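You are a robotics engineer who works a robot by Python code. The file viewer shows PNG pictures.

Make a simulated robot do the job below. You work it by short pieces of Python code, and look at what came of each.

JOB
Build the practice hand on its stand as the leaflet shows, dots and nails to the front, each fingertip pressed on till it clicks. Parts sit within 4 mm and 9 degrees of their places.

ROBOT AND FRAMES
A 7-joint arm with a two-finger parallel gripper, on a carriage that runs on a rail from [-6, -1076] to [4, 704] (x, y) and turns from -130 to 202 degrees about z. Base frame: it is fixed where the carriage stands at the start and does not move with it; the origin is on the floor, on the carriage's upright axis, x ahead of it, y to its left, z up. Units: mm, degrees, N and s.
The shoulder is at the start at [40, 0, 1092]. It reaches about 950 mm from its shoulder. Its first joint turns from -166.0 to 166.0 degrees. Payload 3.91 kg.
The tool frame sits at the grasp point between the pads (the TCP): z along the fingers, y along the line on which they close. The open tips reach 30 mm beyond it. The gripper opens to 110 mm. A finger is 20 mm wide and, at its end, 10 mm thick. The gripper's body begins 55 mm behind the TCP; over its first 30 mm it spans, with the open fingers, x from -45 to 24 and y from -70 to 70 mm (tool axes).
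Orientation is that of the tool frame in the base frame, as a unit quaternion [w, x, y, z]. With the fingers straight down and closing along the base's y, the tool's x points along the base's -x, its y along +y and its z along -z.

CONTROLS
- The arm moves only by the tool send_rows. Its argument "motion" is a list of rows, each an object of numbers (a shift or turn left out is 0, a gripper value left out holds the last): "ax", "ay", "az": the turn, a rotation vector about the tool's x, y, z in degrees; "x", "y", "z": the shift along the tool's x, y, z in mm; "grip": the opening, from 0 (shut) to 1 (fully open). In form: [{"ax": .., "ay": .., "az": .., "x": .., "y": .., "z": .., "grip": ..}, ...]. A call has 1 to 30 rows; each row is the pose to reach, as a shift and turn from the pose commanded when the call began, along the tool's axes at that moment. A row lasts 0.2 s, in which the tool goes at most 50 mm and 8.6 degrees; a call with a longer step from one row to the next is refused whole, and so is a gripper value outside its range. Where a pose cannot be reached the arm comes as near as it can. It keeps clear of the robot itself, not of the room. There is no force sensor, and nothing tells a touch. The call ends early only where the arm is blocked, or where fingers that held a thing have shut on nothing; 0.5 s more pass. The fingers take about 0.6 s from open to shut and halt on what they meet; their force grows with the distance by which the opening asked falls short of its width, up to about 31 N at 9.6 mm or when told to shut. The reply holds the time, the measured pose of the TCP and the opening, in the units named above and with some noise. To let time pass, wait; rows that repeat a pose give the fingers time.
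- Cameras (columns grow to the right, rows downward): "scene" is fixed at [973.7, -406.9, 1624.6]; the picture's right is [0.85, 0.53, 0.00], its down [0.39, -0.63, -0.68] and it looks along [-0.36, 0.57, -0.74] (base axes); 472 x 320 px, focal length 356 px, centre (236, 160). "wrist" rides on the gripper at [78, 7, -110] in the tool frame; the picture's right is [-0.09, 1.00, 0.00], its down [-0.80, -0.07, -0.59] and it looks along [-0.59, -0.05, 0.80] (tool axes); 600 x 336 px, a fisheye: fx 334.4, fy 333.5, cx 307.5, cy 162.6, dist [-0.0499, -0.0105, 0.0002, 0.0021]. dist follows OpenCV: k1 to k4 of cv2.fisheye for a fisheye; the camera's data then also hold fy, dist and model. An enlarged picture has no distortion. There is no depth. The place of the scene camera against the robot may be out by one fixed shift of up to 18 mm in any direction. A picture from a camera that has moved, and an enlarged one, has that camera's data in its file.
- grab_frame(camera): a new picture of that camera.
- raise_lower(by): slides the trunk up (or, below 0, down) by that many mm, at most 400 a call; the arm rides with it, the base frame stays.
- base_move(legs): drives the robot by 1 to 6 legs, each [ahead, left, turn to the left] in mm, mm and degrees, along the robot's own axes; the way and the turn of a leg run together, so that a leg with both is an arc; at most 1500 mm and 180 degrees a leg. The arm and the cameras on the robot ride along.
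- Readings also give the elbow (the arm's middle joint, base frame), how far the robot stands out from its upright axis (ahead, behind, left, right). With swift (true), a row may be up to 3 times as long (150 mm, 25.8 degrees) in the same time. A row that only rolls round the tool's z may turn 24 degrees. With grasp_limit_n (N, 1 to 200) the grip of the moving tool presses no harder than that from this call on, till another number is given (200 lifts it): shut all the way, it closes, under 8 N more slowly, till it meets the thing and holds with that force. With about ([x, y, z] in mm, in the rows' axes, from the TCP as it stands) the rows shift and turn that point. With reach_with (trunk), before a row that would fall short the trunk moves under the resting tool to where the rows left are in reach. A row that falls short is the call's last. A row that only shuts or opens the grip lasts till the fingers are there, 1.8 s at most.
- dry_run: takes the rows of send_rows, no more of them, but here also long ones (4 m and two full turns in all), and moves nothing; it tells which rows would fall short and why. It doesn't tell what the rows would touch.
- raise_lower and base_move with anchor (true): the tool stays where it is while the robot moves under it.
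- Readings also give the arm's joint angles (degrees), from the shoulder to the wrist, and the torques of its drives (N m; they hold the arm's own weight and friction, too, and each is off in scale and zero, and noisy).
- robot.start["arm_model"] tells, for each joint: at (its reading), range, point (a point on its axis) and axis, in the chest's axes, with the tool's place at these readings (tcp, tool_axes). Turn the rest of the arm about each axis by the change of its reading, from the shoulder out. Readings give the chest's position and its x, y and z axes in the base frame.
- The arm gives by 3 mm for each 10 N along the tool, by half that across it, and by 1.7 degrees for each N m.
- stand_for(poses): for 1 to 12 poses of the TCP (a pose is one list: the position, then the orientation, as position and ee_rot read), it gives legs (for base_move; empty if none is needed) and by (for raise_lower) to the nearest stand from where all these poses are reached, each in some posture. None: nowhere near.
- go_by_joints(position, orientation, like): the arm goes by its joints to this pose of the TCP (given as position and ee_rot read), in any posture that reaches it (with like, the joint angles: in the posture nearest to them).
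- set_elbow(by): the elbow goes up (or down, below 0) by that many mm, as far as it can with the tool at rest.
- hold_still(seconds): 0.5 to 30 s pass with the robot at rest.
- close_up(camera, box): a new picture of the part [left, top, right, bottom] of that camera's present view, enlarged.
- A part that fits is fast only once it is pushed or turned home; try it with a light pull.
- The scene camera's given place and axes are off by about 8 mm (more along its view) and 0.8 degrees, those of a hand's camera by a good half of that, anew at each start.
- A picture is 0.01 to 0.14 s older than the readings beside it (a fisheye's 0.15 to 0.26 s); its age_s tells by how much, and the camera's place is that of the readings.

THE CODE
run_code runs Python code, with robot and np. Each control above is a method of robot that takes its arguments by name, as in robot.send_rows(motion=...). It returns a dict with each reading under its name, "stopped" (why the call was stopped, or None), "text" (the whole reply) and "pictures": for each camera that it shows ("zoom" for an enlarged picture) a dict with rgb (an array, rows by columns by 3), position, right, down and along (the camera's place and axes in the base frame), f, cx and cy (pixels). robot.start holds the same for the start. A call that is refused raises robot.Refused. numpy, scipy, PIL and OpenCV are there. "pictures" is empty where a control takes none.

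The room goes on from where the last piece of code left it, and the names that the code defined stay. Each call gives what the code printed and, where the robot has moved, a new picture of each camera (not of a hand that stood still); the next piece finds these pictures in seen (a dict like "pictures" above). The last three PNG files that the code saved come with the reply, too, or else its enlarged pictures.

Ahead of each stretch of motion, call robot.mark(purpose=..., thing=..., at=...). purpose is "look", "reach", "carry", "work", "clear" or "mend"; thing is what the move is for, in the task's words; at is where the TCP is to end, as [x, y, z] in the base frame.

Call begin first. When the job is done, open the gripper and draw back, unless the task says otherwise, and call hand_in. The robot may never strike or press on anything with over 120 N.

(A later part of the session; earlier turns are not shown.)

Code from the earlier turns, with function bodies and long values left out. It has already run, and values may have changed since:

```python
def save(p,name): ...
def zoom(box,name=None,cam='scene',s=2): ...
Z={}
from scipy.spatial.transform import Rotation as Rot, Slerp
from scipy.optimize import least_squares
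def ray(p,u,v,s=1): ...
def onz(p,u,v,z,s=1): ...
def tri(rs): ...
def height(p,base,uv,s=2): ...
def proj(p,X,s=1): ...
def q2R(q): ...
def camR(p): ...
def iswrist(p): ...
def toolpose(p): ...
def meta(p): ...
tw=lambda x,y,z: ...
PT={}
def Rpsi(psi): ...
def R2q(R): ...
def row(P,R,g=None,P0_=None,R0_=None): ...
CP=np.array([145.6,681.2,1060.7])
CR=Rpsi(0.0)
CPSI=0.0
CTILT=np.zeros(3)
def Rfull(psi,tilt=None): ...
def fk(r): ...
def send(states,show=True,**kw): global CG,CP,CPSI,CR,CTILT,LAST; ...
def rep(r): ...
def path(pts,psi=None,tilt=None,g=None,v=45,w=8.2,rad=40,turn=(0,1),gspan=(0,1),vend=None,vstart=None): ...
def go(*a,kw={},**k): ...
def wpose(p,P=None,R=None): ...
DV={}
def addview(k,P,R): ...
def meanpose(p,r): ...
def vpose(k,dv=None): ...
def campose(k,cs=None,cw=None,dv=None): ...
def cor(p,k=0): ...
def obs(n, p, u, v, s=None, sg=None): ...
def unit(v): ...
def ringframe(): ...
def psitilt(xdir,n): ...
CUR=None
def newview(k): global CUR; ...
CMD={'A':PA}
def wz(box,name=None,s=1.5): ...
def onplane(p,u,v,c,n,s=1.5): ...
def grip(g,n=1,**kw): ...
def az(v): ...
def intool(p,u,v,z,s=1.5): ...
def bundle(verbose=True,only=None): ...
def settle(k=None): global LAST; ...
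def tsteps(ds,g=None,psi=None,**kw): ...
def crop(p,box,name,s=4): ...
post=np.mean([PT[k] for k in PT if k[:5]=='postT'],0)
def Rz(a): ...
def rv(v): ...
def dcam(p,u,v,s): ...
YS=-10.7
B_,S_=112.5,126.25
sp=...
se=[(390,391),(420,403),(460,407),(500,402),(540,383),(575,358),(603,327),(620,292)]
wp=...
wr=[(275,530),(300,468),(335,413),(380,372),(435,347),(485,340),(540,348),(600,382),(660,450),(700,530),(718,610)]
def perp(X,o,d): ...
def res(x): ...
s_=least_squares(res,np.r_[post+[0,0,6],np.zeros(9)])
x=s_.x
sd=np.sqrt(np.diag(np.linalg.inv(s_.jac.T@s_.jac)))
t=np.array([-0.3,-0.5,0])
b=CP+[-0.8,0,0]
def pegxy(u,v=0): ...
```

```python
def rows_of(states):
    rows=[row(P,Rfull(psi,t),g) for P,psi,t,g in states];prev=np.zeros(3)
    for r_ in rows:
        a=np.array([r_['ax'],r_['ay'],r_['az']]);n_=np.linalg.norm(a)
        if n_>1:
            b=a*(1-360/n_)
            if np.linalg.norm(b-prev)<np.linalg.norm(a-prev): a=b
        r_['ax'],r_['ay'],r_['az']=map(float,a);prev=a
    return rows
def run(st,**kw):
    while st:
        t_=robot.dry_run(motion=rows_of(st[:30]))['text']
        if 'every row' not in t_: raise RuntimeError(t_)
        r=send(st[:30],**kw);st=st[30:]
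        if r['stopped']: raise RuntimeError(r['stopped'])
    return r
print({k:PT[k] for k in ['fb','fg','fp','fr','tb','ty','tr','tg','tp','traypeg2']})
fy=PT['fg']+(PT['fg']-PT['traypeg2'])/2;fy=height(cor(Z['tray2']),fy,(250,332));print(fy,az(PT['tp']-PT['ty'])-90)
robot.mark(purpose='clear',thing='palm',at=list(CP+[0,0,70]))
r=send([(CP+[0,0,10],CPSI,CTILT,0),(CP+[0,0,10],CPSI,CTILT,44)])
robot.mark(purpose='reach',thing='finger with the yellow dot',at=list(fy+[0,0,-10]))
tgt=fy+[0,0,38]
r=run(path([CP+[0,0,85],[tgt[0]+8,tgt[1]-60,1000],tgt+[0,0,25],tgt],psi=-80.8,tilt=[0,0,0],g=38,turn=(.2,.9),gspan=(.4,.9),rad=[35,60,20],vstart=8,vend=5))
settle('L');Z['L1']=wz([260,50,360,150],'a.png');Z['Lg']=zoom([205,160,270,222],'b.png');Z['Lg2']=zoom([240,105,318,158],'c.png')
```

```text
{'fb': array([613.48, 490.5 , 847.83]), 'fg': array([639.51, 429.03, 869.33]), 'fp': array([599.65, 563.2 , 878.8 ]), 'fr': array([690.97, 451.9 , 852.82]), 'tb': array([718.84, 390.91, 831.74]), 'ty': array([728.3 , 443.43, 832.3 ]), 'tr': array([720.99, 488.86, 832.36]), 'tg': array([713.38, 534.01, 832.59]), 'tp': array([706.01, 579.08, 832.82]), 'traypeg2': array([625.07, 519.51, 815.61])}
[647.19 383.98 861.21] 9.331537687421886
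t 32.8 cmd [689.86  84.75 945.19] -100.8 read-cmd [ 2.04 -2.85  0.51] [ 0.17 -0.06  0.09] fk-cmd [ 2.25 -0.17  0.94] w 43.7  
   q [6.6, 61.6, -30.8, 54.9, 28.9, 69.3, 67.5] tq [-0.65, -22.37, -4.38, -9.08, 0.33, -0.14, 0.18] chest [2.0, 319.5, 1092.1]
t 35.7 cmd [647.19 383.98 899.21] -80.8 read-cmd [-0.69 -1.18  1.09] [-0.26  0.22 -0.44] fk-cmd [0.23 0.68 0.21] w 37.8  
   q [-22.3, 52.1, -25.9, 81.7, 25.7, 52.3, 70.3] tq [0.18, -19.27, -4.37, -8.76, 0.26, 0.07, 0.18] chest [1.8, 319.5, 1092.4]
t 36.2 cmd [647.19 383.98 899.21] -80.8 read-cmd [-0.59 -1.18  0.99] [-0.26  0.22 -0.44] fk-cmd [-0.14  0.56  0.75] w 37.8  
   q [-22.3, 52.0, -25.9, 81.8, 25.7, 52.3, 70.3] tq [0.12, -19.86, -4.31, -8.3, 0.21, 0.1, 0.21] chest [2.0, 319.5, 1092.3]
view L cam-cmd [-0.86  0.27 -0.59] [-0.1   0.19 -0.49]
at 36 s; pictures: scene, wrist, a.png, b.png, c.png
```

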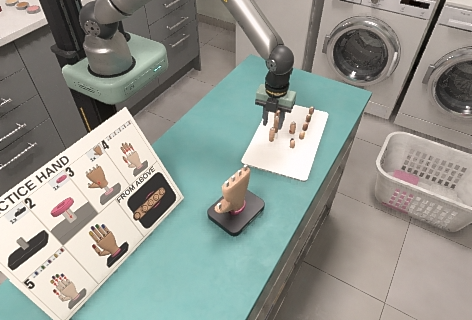

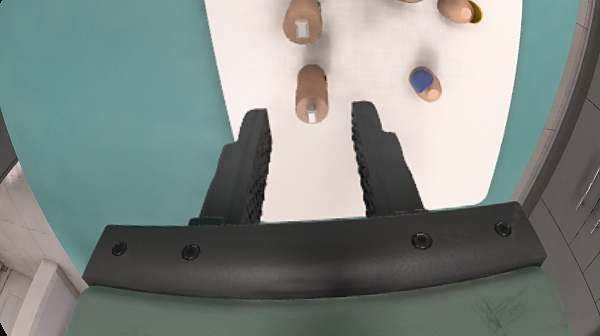

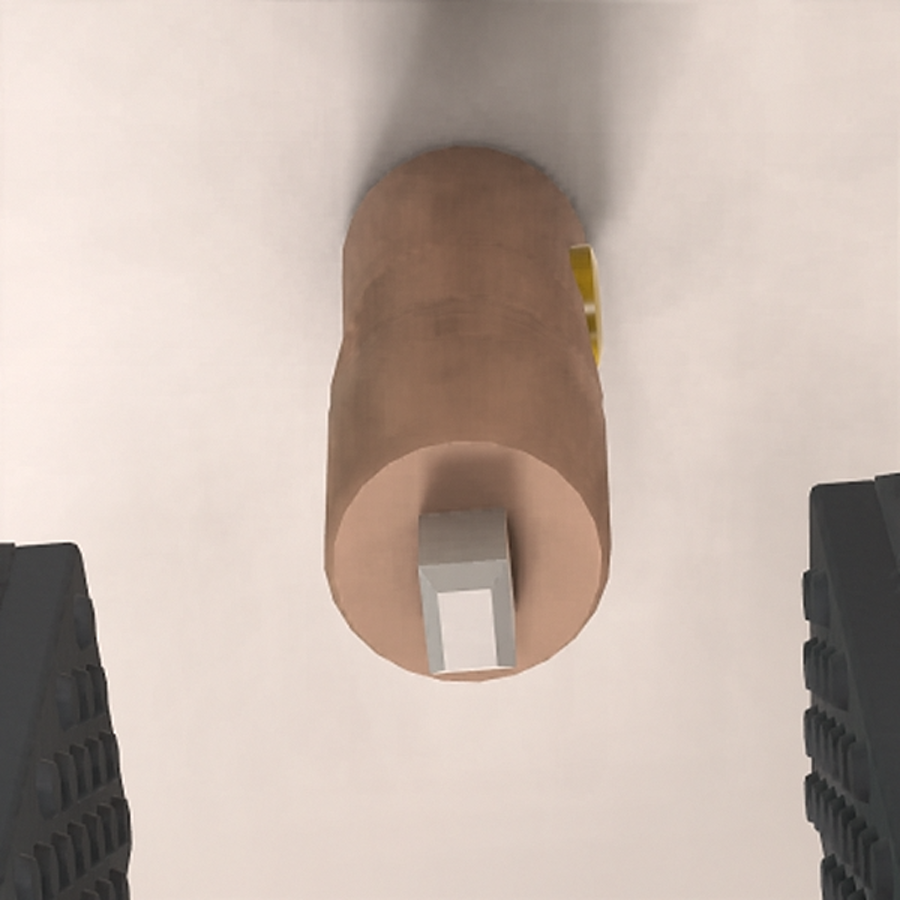

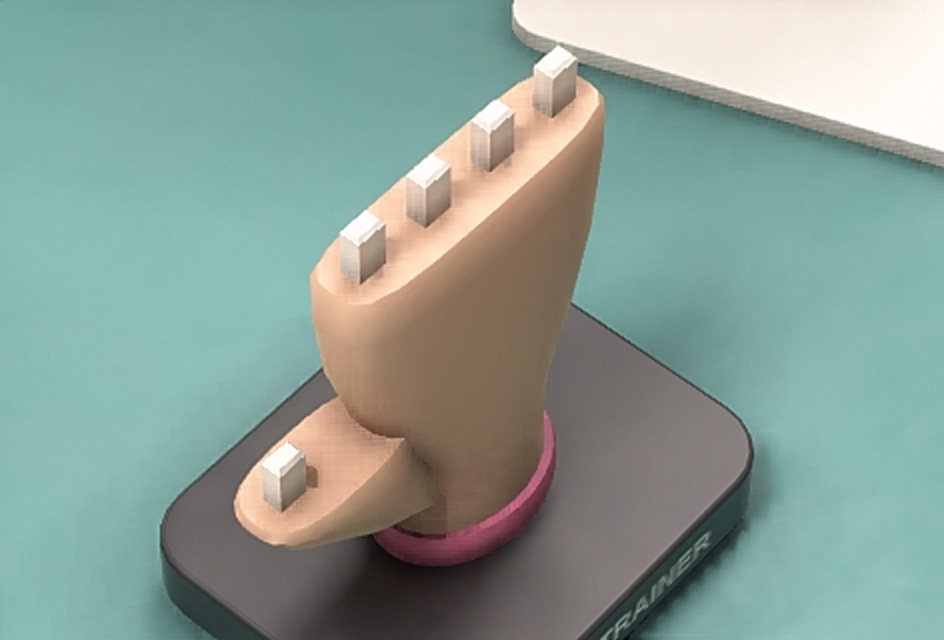

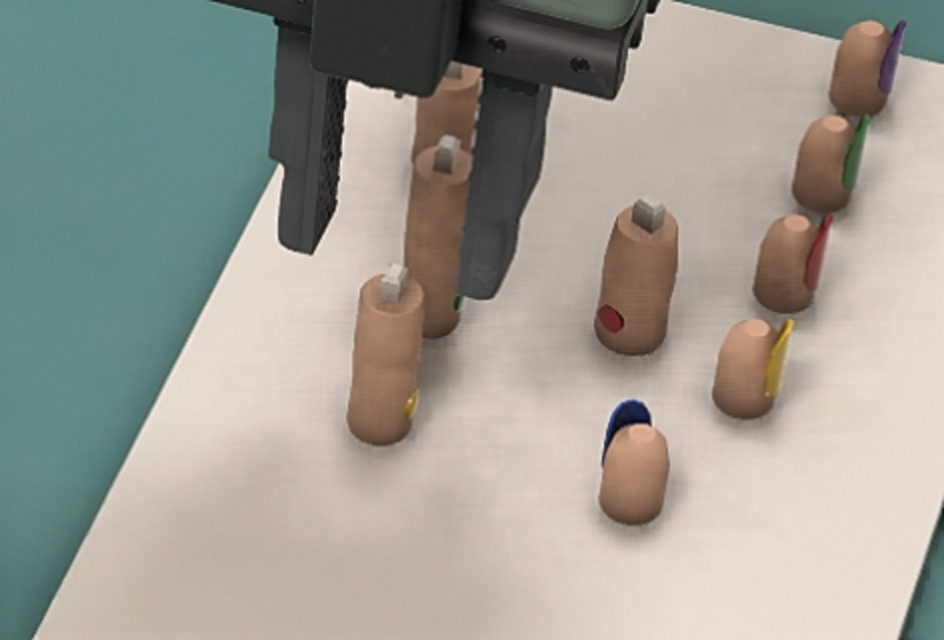

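```python
Z['L2']=wz([397,56,453,112],'a.png',s=1);Z['L3']=wz([275,0,331,56],'b.png',s=1);Z['L4']=wz([432,0,488,40],'c.png',s=1)
```

```text
at 36 s; pictures: a.png, b.png, c.png
```

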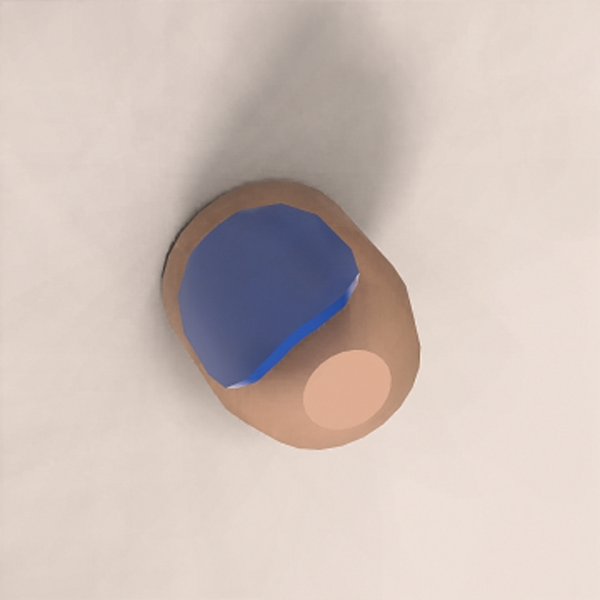

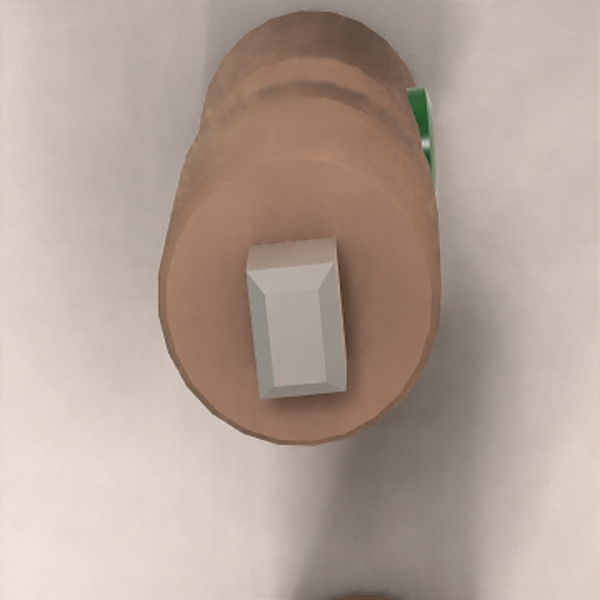

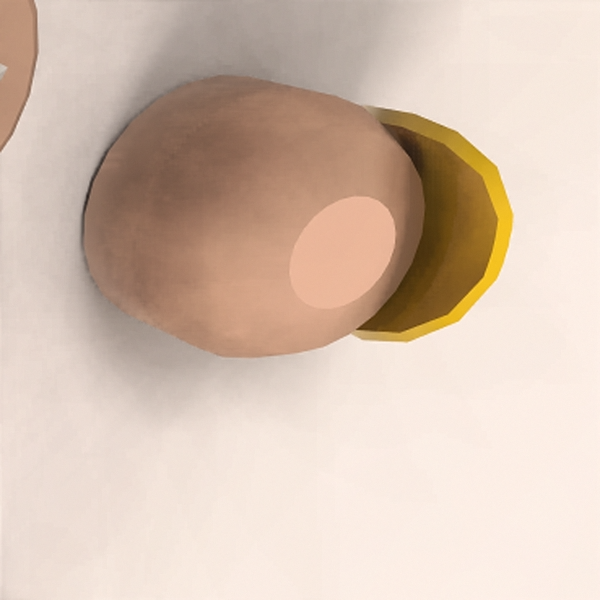

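```python
obs('fy',Z['L1'],467,630);obs('fy',Z['Lg2'],396,269);obs('fg',Z['L3'],296,339,1);obs('tb',Z['L2'],347,390,1);obs('ty',Z['L4'],343,252,1)
obs(('L',(-10,-18.9,30)),Z['Lg2'],313,254,sg=.6)
bundle(only=['f','t','postT'])
post=np.mean([PT[k] for k in PT if k[:5]=='postT'],0)
Pv,Rv=vpose('L');q=Rv.T@(PT['fy']-Pv);print('fy in tool',q)
def circ(q):
    q=np.array(q)[:,:2];A=np.c_[2*q,np.ones(len(q))];x=np.linalg.lstsq(A,(q**2).sum(1),rcond=None)[0];return x[:2],round(float(np.sqrt(x[2]+x[:2]@x[:2])),2)
def rect(q):
    q=np.array(q);a=q[0]+q[1]-q[2]-q[3];b=q[1]+q[2]-q[0]-q[3]
    la,lb=np.linalg.norm(a)/2,np.linalg.norm(b)/2;ya=az(a);yb=(az(b)-ya)%180-90
    return q.mean(0),round(la,2),round(lb,2),round(ya+yb*lb**2/(la**2+lb**2),1)
print('shoulder',rect([intool(Z['L1'],*uv,q[2]+1.7) for uv in [(418,567),(510,559),(516,667),(430,674)]]))
for h in (7,8,9): print(h,'topface',circ([intool(Z['L1'],*uv,q[2]+h) for uv in [(333,560),(375,472),(467,441),(560,475),(601,552),(570,640),(470,682),(370,645)]]))
for zt in (803,804,805): print(zt,'bottom',circ([onz(cor(Z['L1']),*uv,zt,1.5) for uv in [(347,232),(375,183),(420,154),(465,146),(520,159),(565,195),(585,235)]]),circ([onz(cor(Z['L4']),*uv,zt,1) for uv in [(215,75),(160,93),(115,140),(90,195),(84,235),(92,280)]]))
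print('green',rect([onz(cor(Z['L3']),*uv,PT['fg'][2]-1.7,1) for uv in [(246,270),(336,262),(347,391),(261,399)]]))
print('blue',rect([onz(cor(Z['A1']),*uv,PT['fb'][2]-1.7,1.5) for uv in [(119,461),(158,459),(162,513),(125,516)]]))
print('purple',rect([onz(cor(Z['A1']),*uv,PT['fp'][2]-1.7,1.5) for uv in [(748,573),(783,590),(753,634),(719,617)]]))
print('red',rect([onz(cor(Z['A2']),*uv,PT['fr'][2]-1.7,1.5) for uv in [(551,638),(588,648),(573,689),(537,679)]]))
print('blue nail',[onz(cor(Z['L2']),*uv,PT['tb'][2]+3,1)-PT['tb'] for uv in [(226,387),(359,274),(252,383),(350,296)]])
p=cor(Z['Lg']);print([Rz(-YS)@(onz(p,*uv,945.4,2)-post) for uv in [(361,284),(426,226),(490,171),(553,116)]],Rz(-YS)@(onz(p,283,511,884.4,2)-post))
```

```text
scene [7.97 8.57 6.77 0.63 0.69 0.93] +- [2.09 2.26 1.64 0.12 0.11 0.06]
wrist [-1.46 -1.7   4.85  0.08 -0.1  -0.13] +- [0.4  0.5  0.34 0.18 0.13 0.08] chi2 88.3
 view B [-0.58 -0.53 -2.44  0.56  0.41 -0.07] true-cmd [-1.97 -1.76 -2.17]
 view D [-0.47  1.    0.41  0.28  0.05  0.01] true-cmd [-1.35 -0.51  0.18]
 view E [-0.2   2.61  1.8   0.19 -0.07  0.45] true-cmd [0.33 2.52 1.54]
 view F [-0.44  0.11 -0.2   0.01  0.01  0.  ] true-cmd [ 0.09  0.23 -0.33]
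 view As [-0.51 -0.22  0.01 -0.    0.01  0.02] true-cmd [ 0.87 -2.11  0.45]
 view Bs [-0.02 -0.43 -0.2  -0.01 -0.   -0.  ] true-cmd [-1.41 -1.66  0.07]
 view Ds [-0.13  0.61  0.34  0.01  0.    0.01] true-cmd [-1.01 -0.89  0.11]
 view G [ 0.29 -0.35 -0.16  0.01  0.03 -0.02] true-cmd [-0.31  0.16  1.27]
 view H [ 0.46 -0.03  0.54 -0.03 -0.1  -0.01] true-cmd [ 0.71 -2.13 -0.27]
 view L [ 0.16  0.25 -0.16  0.05 -0.02  0.03] true-cmd [-0.57 -0.2   0.04]
fixed [0.49, 0.21, 0.34, 0.2, 1.15, 1.07, 0.38, 0.55, 0.49, 0.73, 0.44, 1.02, 0.97, 0.69, 0.48, 0.38, 0.58]
fb [613.71 488.85 849.05] [0.04, 0.01]
fg [639.81 427.6  870.28] [0.27, 0.16, 0.1]
fp [599.94 561.28 880.01] [0.03, 0.01]
fr [690.98 450.37 853.92] [0.49, 0.16]
fy [647.31 382.77 862.66] [0.36, 0.05, 0.38]
postT++ [696.48  90.6  863.14] [0.08, 0.03, 0.05, 0.08, 0.02, 0.06]
postT+- [693.6   75.87 863.  ] [0.15, 0.05, 0.11, 0.11]
postT-+ [687.6   92.19 863.36] [0.08, 0.03, 0.05, 0.04, 0.08, 0.03]
postT-- [684.8   77.49 863.11] [0.33, 0.08, 0.06, 0.04]
tb [718.74 389.38 832.95] [0.23, 0.23, 0.07, 0.22]
tg [713.3  532.22 833.8 ] [0.04, 0.01]
tp [705.94 577.13 834.07] [0.06, 0.02]
tr [720.89 487.21 833.52] [0.07, 0.02]
traypeg2 [625.23 517.77 816.96] [0.21, 0.07]
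ty [728.08 442.04 833.39] [0.49, 0.2, 0.15]
fy in tool [-1.04  0.65 36.59]
shoulder (array([-1.17,  0.69, 38.29]), np.float64(6.97), np.float64(5.12), np.float64(-0.1))
7 topface (array([-0.58,  0.7 ]), 7.89)
8 topface (array([-1.1 ,  0.66]), 7.94)
9 topface (array([-1.61,  0.63]), 7.99)
803 bottom (array([647.61, 380.33]), 9.16) (array([730.29, 441.66]), 8.84)
804 bottom (array([647.57, 380.73]), 9.12) (array([729.85, 441.75]), 8.79)
805 bottom (array([647.54, 381.13]), 9.07) (array([729.4 , 441.85]), 8.75)
green (array([639.94, 427.65, 868.58]), np.float64(7.05), np.float64(5.08), np.float64(99.2))
blue (array([613.4 , 488.65, 847.35]), np.float64(8.22), np.float64(5.1), np.float64(-165.9))
purple (array([599.79, 561.48, 878.31]), np.float64(6.7), np.float64(5.18), np.float64(166.0))
red (array([691.18, 450.81, 852.22]), np.float64(8.18), np.float64(5.33), np.float64(169.3))
blue nail [array([-11.08,   0.59,   3.  ]), array([-3.38, 10.53,  3.  ]), array([-9.1 ,  1.07,  3.  ]), array([-3.53,  8.74,  3.  ])]
[array([  3.33, -38.6 ,  82.25]), array([  3.05, -15.52,  82.25]), array([ 3.2 ,  7.34, 82.25]), array([ 3.16, 30.66, 82.25])] [  2.41 -67.39  21.25]
at 36 s; pictures: none, as the robot has not moved
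```

```python
def pick(d,thing,psi=None,g1=28,**kw):
    tgt=CP+CR@np.array(d,float)
    robot.mark(purpose='reach',thing=thing,at=list(tgt))
    st=path([tgt],psi=psi,g=g1,v=25,vstart=10,vend=2,turn=(0,.6));st.append(st[-1][:3]+(0,))
    return send(st,**kw)
r=pick([-1.1,0.67,47],'finger with the yellow dot',g1=32)
newview('M');Z['M1']=wz([255,85,375,205],'a.png');Z['Mg']=zoom([240,105,318,158],'b.png')
```

```text
t 37.5 cmd [648.03 383.   852.21] -80.8 read-cmd [-0.93 -0.7   1.99] [-0.1   0.24  0.04] fk-cmd [-0.72  0.49  1.98] w 16.6  
   q [-21.1, 56.2, -24.1, 81.5, 26.9, 48.3, 69.0] tq [-0.08, -20.1, -4.17, -8.06, 0.17, 0.06, 0.21] chest [2.0, 319.5, 1092.3]
view M cam-cmd [-1.66 -0.97  1.62] [-0.18  0.26  0.  ]
at 38 s; pictures: scene, wrist, a.png, b.png
```

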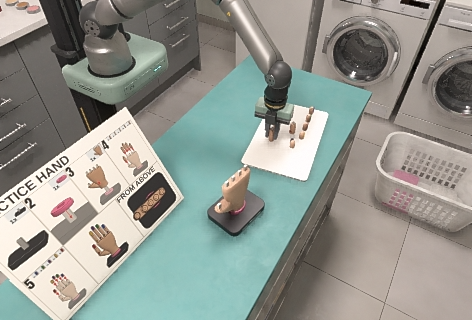

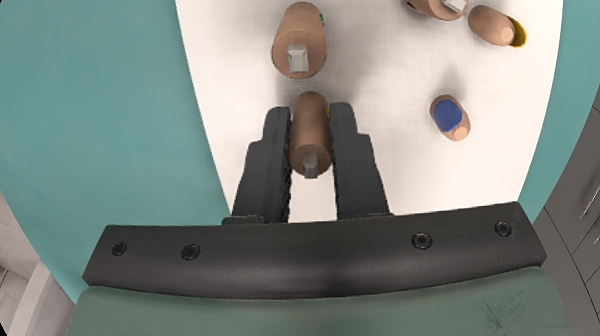

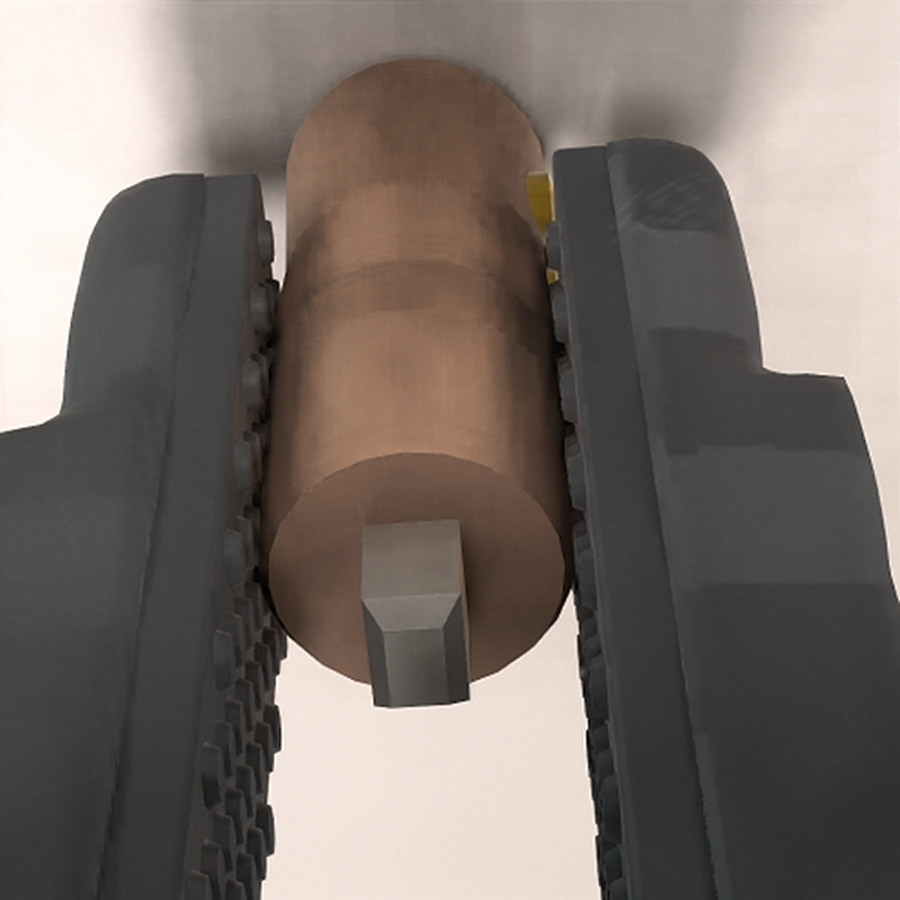

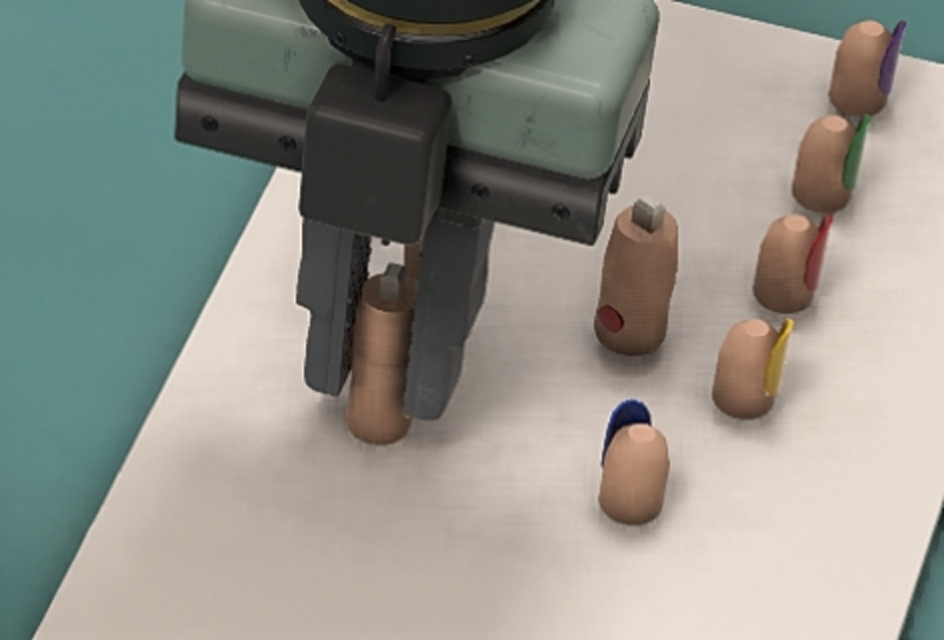

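```python
def locate(k,items):
    """refine view k from known world points: items = (point, picture, u, v, s)"""
    pre=[(np.array(X),dcam(p,u,v,s)) for X,p,u,v,s in items]
    def res(x):
        o,R=campose(k,dv=x);return np.concatenate([perp(X,o,R@d)/.2 for X,d in pre]+[x/[1.2,1.5,.7,.12,.12,.15]])
    s_=least_squares(res,np.zeros(6));DV[k]=s_.x;print('locate',k,s_.x,'true-cmd',vpose(k)[0]-CMD[k][0],'res',np.abs(s_.fun[:-6]).max()*.2)
locate('M',[(PT['fy'],Z['M1'],416,668,1.5),(PT['fg'],Z['M_'],298,63,1),(PT['tb'],Z['M_'],461,132,1)])
Pv,Rv=vpose('M');q=Rv.T@(PT['fy']-Pv);print(q,rect([intool(Z['M1'],*uv,q[2]+1.7) for uv in [(361,600),(462,593),(470,700),(373,707)]]))
print(circ([intool(Z['M1'],*uv,Pv[2]-805.5) for uv in [(288,158),(310,110),(355,72),(410,58),(470,69),(520,105),(543,150)]]))
ZB=945.8;ZP=ZB+15.6
def pegxy(u,v=0): return post[:2]+(Rz(YS)@[v+0.15,u+0.45,0])[:2]
tgt=np.r_[pegxy(-34.5)+[-0.5,0],ZP+4+48]
robot.mark(purpose='carry',thing='finger with the yellow dot',at=[tgt[0],tgt[1],ZB+48])
r=run(path([CP+[0,0,70],np.r_[pegxy(90),tgt[2]+16],tgt+[0,0,14],tgt],psi=-100.7,turn=(.15,.85),rad=[40,60,14],vstart=4,vend=3))
settle('N');Z['N1']=wz([255,60,375,190],'a.png');Z['Ng']=zoom([205,150,265,195],'b.png');Z['N2']=wz([265,0,355,90],'c.png')
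```

```text
locate M [ 0.71 -0.05  0.14 -0.02 -0.07 -0.03] true-cmd [-0.59 -0.89  1.94] res 0.18642136411116128
[ 0.65 -0.05 -8.51] (array([ 0.21, -0.21, -6.81]), np.float64(7.0), np.float64(5.11), np.float64(0.1))
(array([-1.08, -0.04]), 9.09)
t 40.4 cmd [ 683.95   50.55 1013.4 ] -100.7 read-cmd [ 1.15 -3.25 -0.8 ] [-0.25 -0.06 -0.17] fk-cmd [1.29 0.03 0.  ] w 16.9  
   q [10.8, 59.6, -31.3, 47.2, 27.0, 78.6, 67.2] tq [-0.15, -21.4, -4.28, -9.84, 0.16, -0.09, 0.18] chest [2.1, 319.5, 1092.3]
t 40.9 cmd [ 683.95   50.55 1013.4 ] -100.7 read-cmd [ 1.05 -2.95 -0.5 ] [-0.32  0.03 -0.17] fk-cmd [ 1.33 -0.85  0.22] w 16.9  
   q [10.8, 59.6, -31.4, 47.2, 27.0, 78.5, 67.2] tq [-0.42, -21.89, -4.23, -9.65, 0.21, 0.03, 0.21] chest [2.0, 319.5, 1092.3]
view N cam-cmd [ 1.73 -0.98  0.63] [-0.32 -0.   -0.36]
at 41 s; pictures: scene, wrist, a.png, b.png, c.png
```

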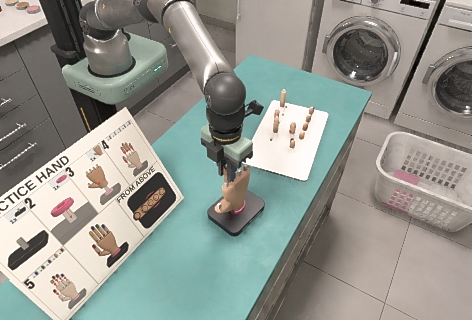

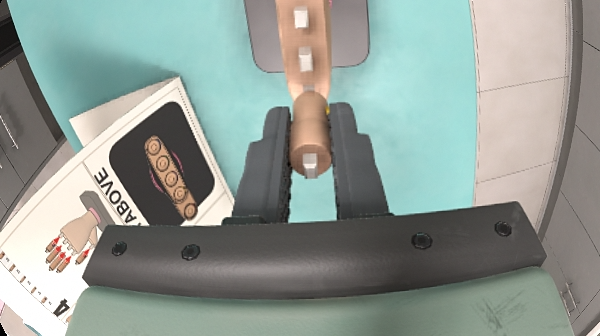

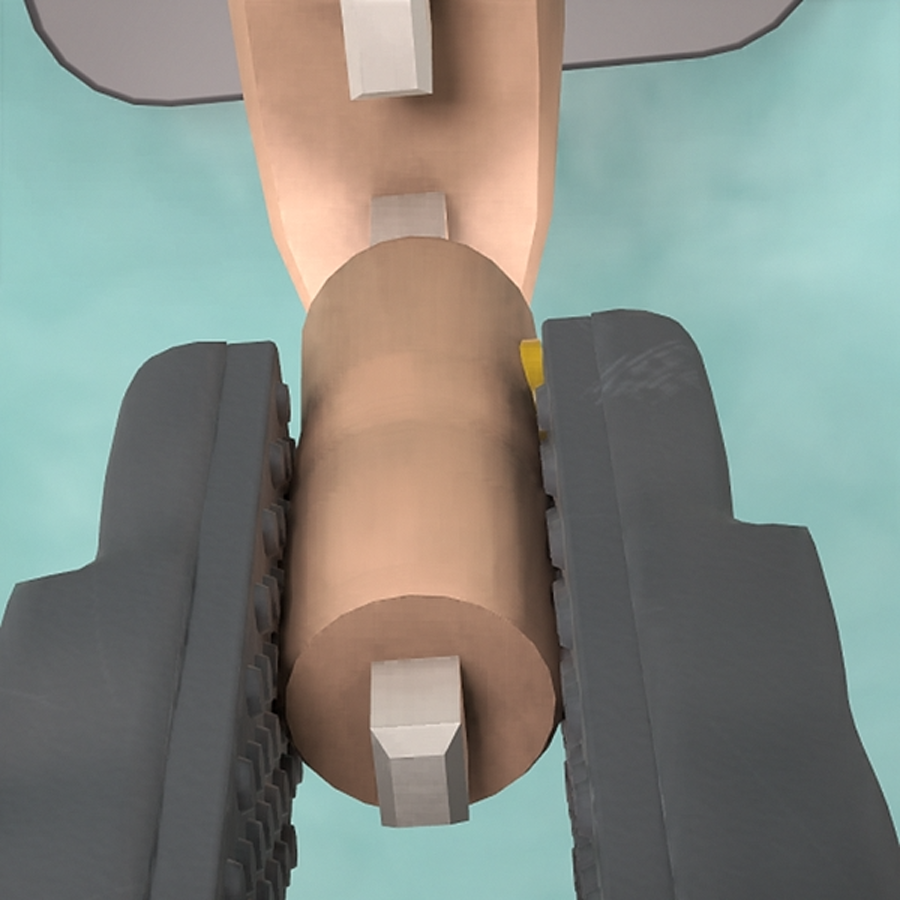

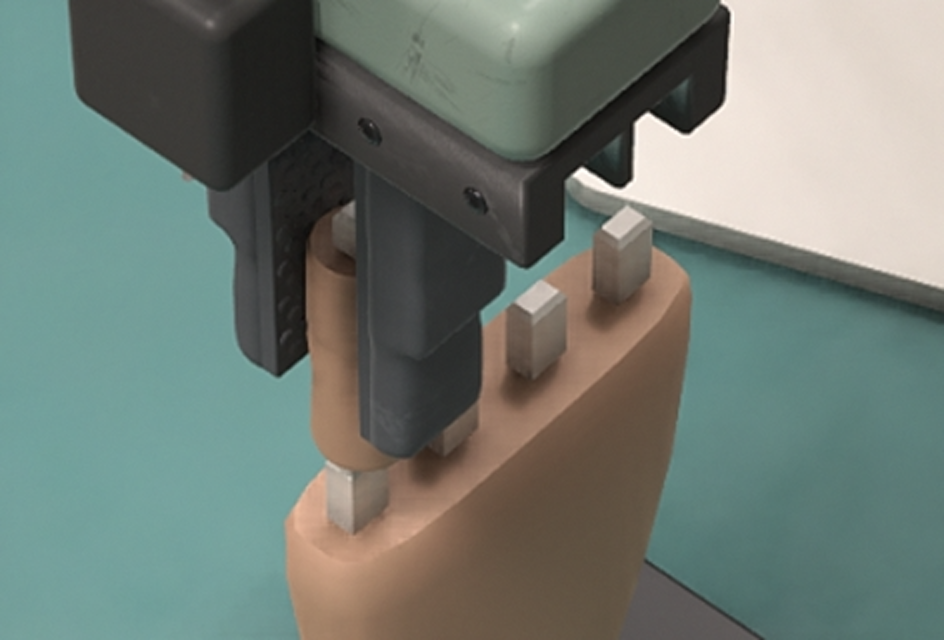

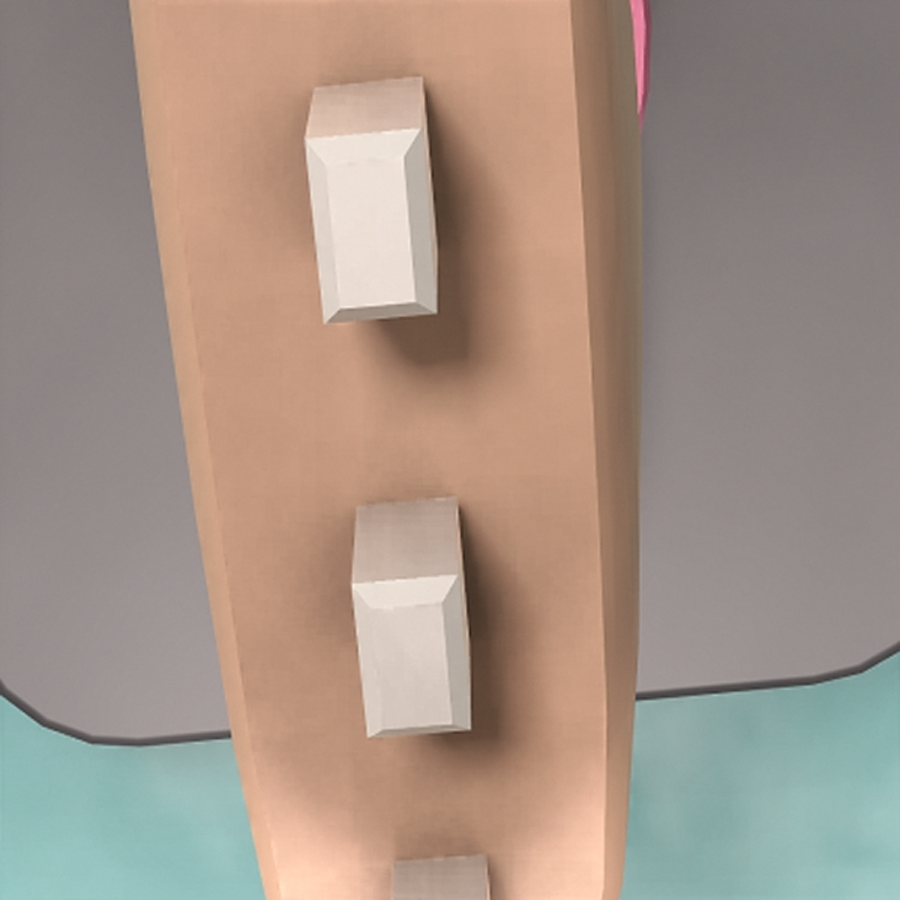

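```python
def palm_in_tool(items,k=None,sig=.3):
    """items: (picture,(u,v),(front,pinky,up) from the palm's top centre); returns c,R in tool frame"""
    k=k or CUR;Pv,Rv=vpose(k);R0_=Rv.T@Rz(YS);c0=Rv.T@(np.r_[pegxy(0),ZB]-Pv);o,Rc=campose('tool')
    pre=[(Rc@dcam(p,*uv,1.5),np.array(X,float)) for p,uv,X in items]
    def res(x): 
        R=rv(x[3:])@R0_;return np.concatenate([perp(x[:3]+R@X,o,d)/.1 for d,X in pre]+[x[3:]/[sig,sig,1],(x[:3]-c0)/[3,3,.8]])
    s_=least_squares(res,np.r_[c0,0,0,0]);x=s_.x
    print('palm vs expected',x[:3]-c0,'rot',x[3:],'maxres',round(np.abs(s_.fun[:-6]).max()*.1,2),'sd',np.sqrt(np.diag(np.linalg.inv(s_.jac.T@s_.jac))))
    return x[:3],rv(x[3:])@R0_
def pegB(p,u,base=(),sh=(),w=0,hs=13.75,a=3,b=4.5,side=1):
    # camera on the pinky side (side=1) or thumb side (-1); corners: near-left, near-right, far-right, far-left
    cs=[(-a*side,u+b*side),(a*side,u+b*side),(a*side,u-b*side),(-a*side,u-b*side)]
    return [(p,uv,c+(w,)) for uv,c in zip(base,cs) if uv]+[(p,uv,c+(w+hs,)) for uv,c in zip(sh,cs) if uv]
c,R=palm_in_tool(pegB(Z['N2'],11.5,[(314,87),(422,77)],[(305,138),(421,128),(438,313),(324,324)])+pegB(Z['N2'],-11.5,[(357,505),(456,497)],[(351,584),(458,574),(471,729),(367,738)])+pegB(Z['N2'],-34.5,[(393,861),(486,855)]))
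print('peg top',c+R@[0,-34.5,15.6],'base',c+R@[0,-34.5,0],'axis',R[:,2],'yaw',az(R[:,1]))
print('finger top',rect([intool(Z['N1'],*uv,-6.8) for uv in [(370,729),(461,723),(469,821),(383,827)]]))
print('finger bottom',circ([intool(Z['N1'],*uv,45.7) for uv in [(303,335),(322,285),(362,250),(415,236),(470,248),(510,278),(535,330)]]))
p=cor(Z['Ng']);pb=onz(p,354,534,ZB,2)-Rz(YS)@[3,-4.5,0];zb=pb[2]+(c+R@[0,-34.5,0])[2]-45.7
q=np.array([onz(p,*uv,zb,2) for uv in [(312,430),(322,453),(340,467),(360,472),(385,467)]]);s_=least_squares(lambda x:np.linalg.norm(q[:,:2]-x,axis=1)-8.92,pb[:2]);print('scene: peg-finger in tool',CR.T@np.r_[pb[:2]-s_.x,0],s_.fun,pb,pegxy(-34.5))
```

```text
palm vs expected [-3.39  0.83 -0.29] rot [-0.06  0.48  0.13] maxres 0.09 sd [0.1  0.04 0.31 0.18 0.16 0.1 ]
peg top [-1.46 -0.56 52.05] base [-1.25 -0.56 67.65] axis [-0.01 -0.   -1.  ] yaw -0.13279530066087666
finger top (array([ 0.19, -0.12, -6.8 ]), np.float64(7.05), np.float64(5.02), np.float64(-0.2))
finger bottom (array([0.51, 0.07]), 8.78)
scene: peg-finger in tool [-0.46 -1.72  0.  ] [ 0.01 -0.18  0.1   0.22 -0.21] [684.83  50.05 945.8 ] [684.45  50.55]
at 41 s; pictures: none, as the robot has not moved
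```

```python
Pv,Rv=vpose('N');X=Pv+Rv@[-10,-8.45,30];print('pad corner seen - expected',Rv.T@(onz(cor(Z['Ng']),279,376,X[2],2)-X))
robot.mark(purpose='work',thing='finger with the yellow dot',at=list(CP+CR@np.array([-1.35,-.7,22])))
r=tsteps([[-1.35,-.7,z] for z in (0.5,2.5,4.5,7,11,16,20,23)])
settle('O');Z['O1']=wz([255,60,375,190],'a.png');Z['Og']=zoom([205,150,265,195],'b.png')
```

```text
pad corner seen - expected [ 1.48  0.15 -0.01]
t 42.7 cmd [683.01  49.36 990.4 ] -100.7 read-cmd [-0.31 -0.86  3.6 ] [-0.34 -0.13 -0.17] fk-cmd [ 1.1  -0.32  3.47] w 16.9  
   q [10.6, 60.2, -31.0, 49.3, 27.2, 75.9, 66.6] tq [-0.75, -17.31, -2.23, -7.12, 0.53, 0.05, 0.27] chest [1.6, 319.5, 1092.4]
t 43.2 cmd [683.01  49.36 990.4 ] -100.7 read-cmd [-0.21 -0.76  3.6 ] [-0.34 -0.13 -0.17] fk-cmd [ 1.24 -0.53  2.84] w 16.9  
   q [10.6, 60.3, -31.0, 49.2, 27.1, 75.9, 66.6] tq [-0.95, -17.73, -2.19, -6.71, 0.56, 0.01, 0.25] chest [1.6, 319.6, 1092.3]
view O cam-cmd [-0.59 -1.39  3.42] [-0.42 -0.09 -0.3 ]
at 43 s; pictures: scene, wrist, a.png, b.png
```

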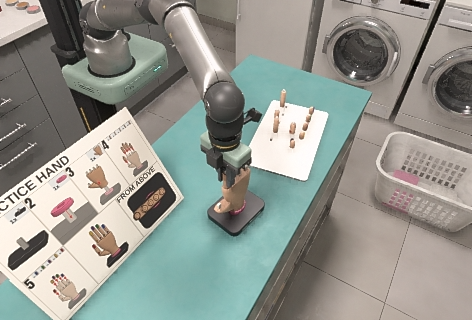

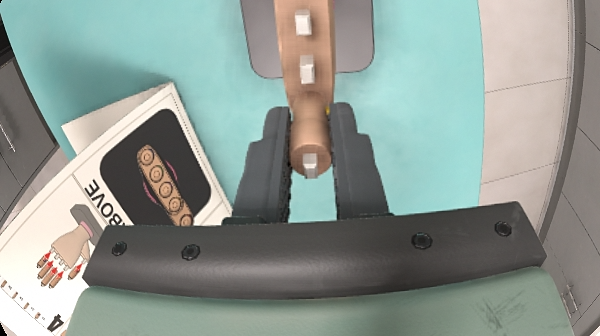

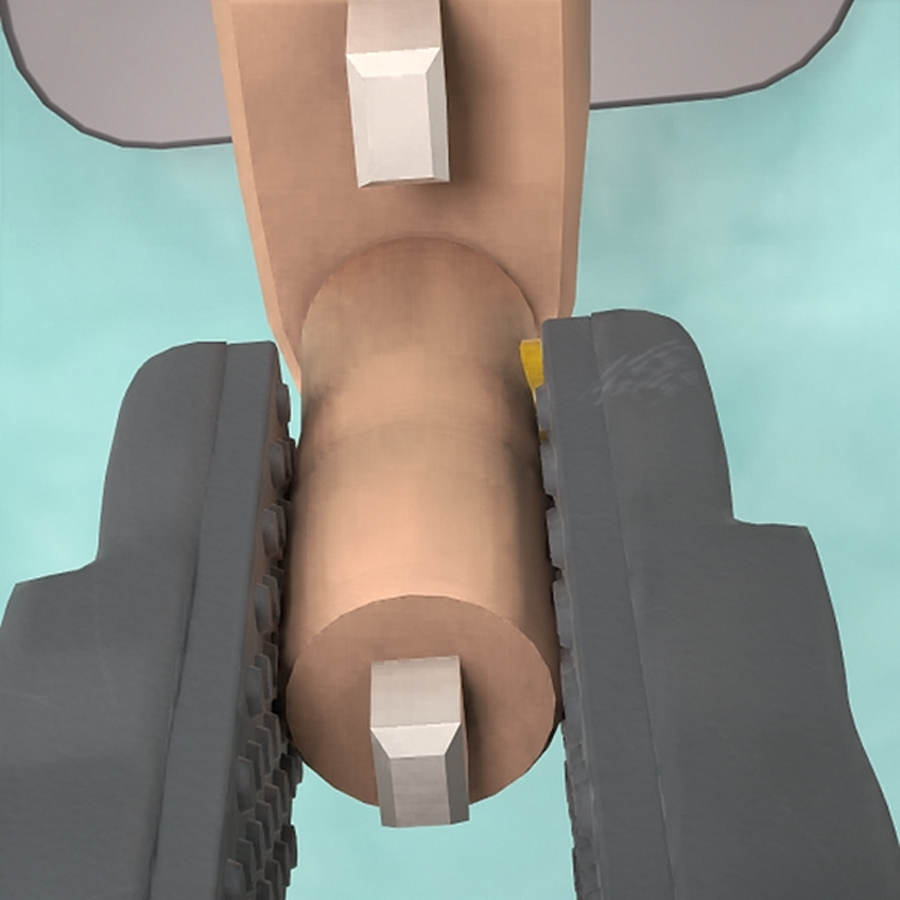

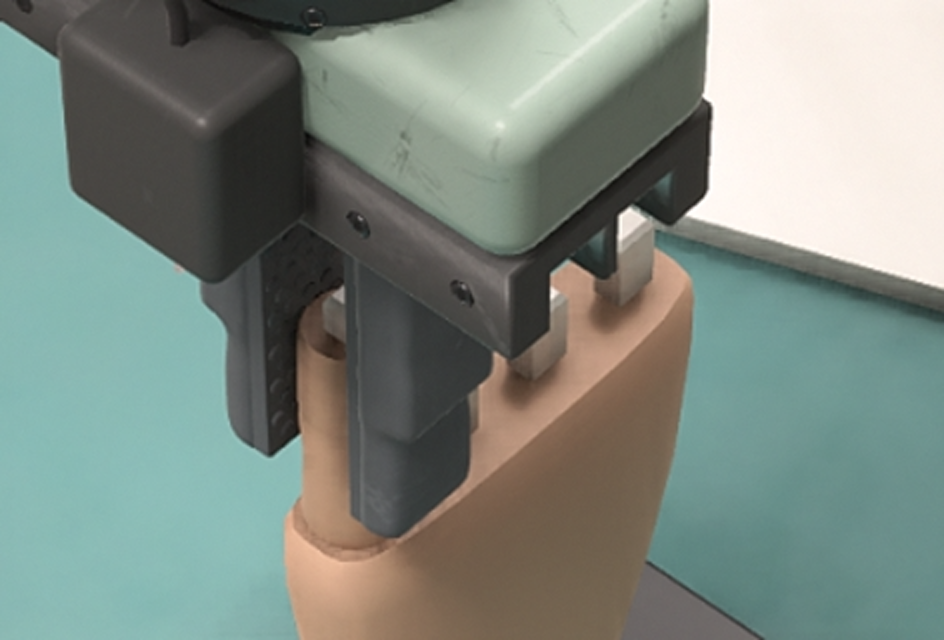

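```python
UY=Rz(YS)@np.array([0,1.,0]);UX=Rz(YS)@np.array([1.,0,0]);UZ=np.array([0,0,1.])
def release(up,thing,g=36):
    robot.mark(purpose='clear',thing=thing,at=list(CP+[0,0,45]))
    return send([(CP+[0,0,up],CPSI,CTILT,0),(CP+[0,0,up],CPSI,CTILT,g)],show=False)
release(3,'finger with the yellow dot')
f=PT['fp'];tgt=f+[0.5,0.3,38]
robot.mark(purpose='reach',thing='finger with the purple dot',at=list(f+[0,0,-19]))
r=run(path([CP+UZ*52+UY*25,tgt+[10,-60,75],tgt+[0,0,20],tgt],psi=-14,turn=(.15,.92),rad=[30,70,20],vstart=8,vend=5))
settle('P');Z['P1']=wz([260,45,360,145],'a.png');Z['Pg']=zoom([205,150,265,195],'b.png')
```

```text
t 47.6 cmd [600.44 561.58 918.01] -14.0 read-cmd [ 2.26 -1.48 -0.01] [ 0.14  0.21 -0.14] fk-cmd [ 2.19 -0.09  0.72] w 35.8  
   q [-31.0, 48.3, -12.2, 81.1, 11.6, 52.0, 29.5] tq [0.2, -19.34, -1.46, -9.33, 0.26, -0.04, 0.23] chest [1.9, 319.5, 1092.0]
t 48.1 cmd [600.44 561.58 918.01] -14.0 read-cmd [ 2.46 -1.38 -0.01] [ 0.14  0.21 -0.14] fk-cmd [ 2.19 -0.09  0.72] w 35.8  
   q [-31.0, 48.3, -12.2, 81.1, 11.6, 52.0, 29.5] tq [-0.12, -19.45, -1.75, -8.98, 0.19, 0.06, 0.28] chest [2.0, 319.5, 1092.0]
view P cam-cmd [ 3.25 -0.64 -0.66] [ 0.01  0.19 -0.09]
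at 48 s; pictures: scene, wrist, a.png, b.png
```

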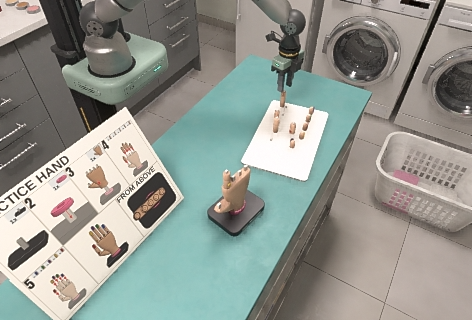

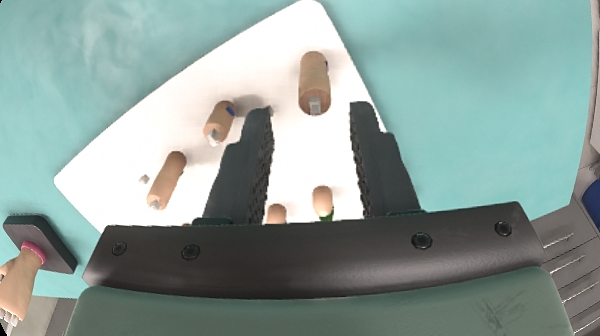

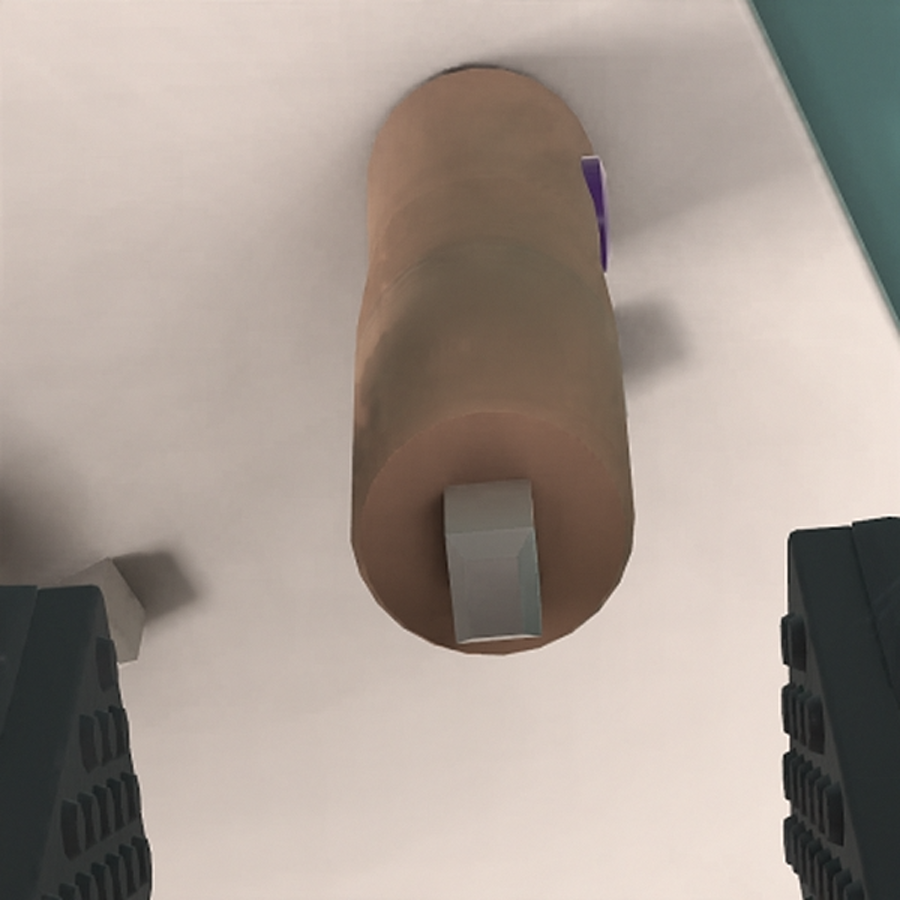

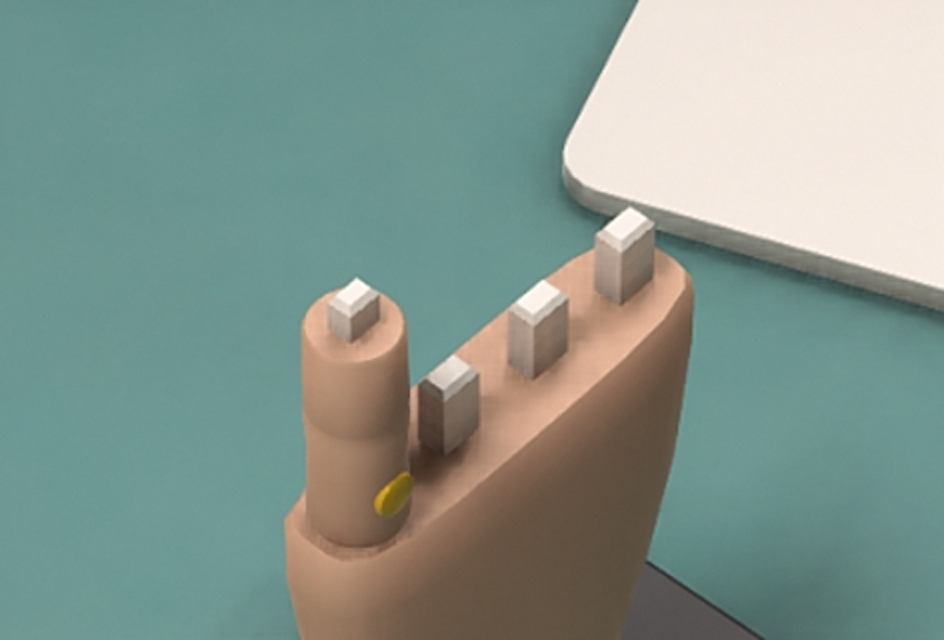

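```python
Z['P2']=wz([195,92,251,148],'a.png',s=1)
Pv,Rv=vpose('P');zq=Pv[2]-PT['fp'][2];print(zq)
print('shoulder',rect([intool(Z['P1'],*uv,zq+1.7) for uv in [(445,535),(536,526),(541,635),(457,642)]]))
print('topface',circ([intool(Z['P1'],*uv,zq+8) for uv in [(359,525),(400,442),(490,410),(585,445),(627,525),(590,620),(495,655),(400,620)]]))
for zb in (806,807,808): print('bottom',circ([intool(Z['P1'],*uv,Pv[2]-zb) for uv in [(371,160),(390,112),(430,79),(480,67),(535,80),(575,115),(592,152)]]))
```

```text
37.66639930837289
shoulder (array([ 2.99,  2.5 , 39.37]), np.float64(6.86), np.float64(5.02), np.float64(-0.3))
topface (array([2.99, 2.5 ]), 7.92)
bottom (array([1.2 , 2.52]), 8.85)
bottom (array([1.55, 2.54]), 8.81)
bottom (array([1.9 , 2.55]), 8.77)
at 48 s; pictures: a.png
```

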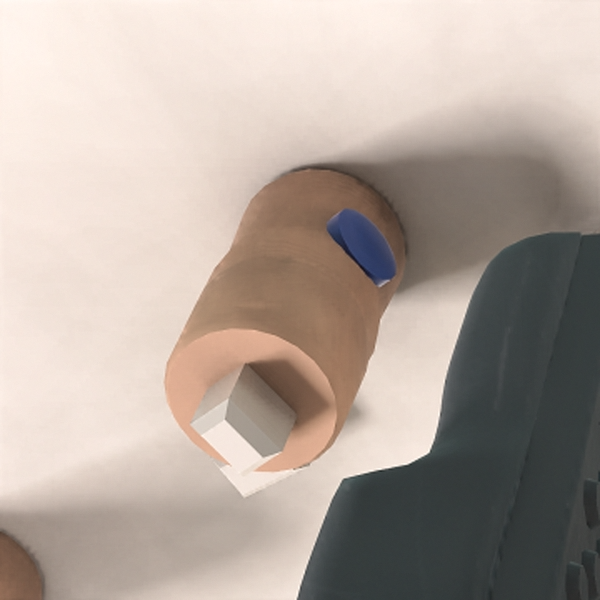

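```python
Z['P3']=wz([135,148,195,215],'a.png',s=1);Z['P4']=wz([295,175,351,231],'b.png',s=1);Z['Pg2']=zoom([250,60,320,112],'c.png')
print(height(cor(Z['Pg']),pb,(355,291))-pb)
```

```text
[ 0.44  0.29 55.84]
at 48 s; pictures: a.png, b.png, c.png
```

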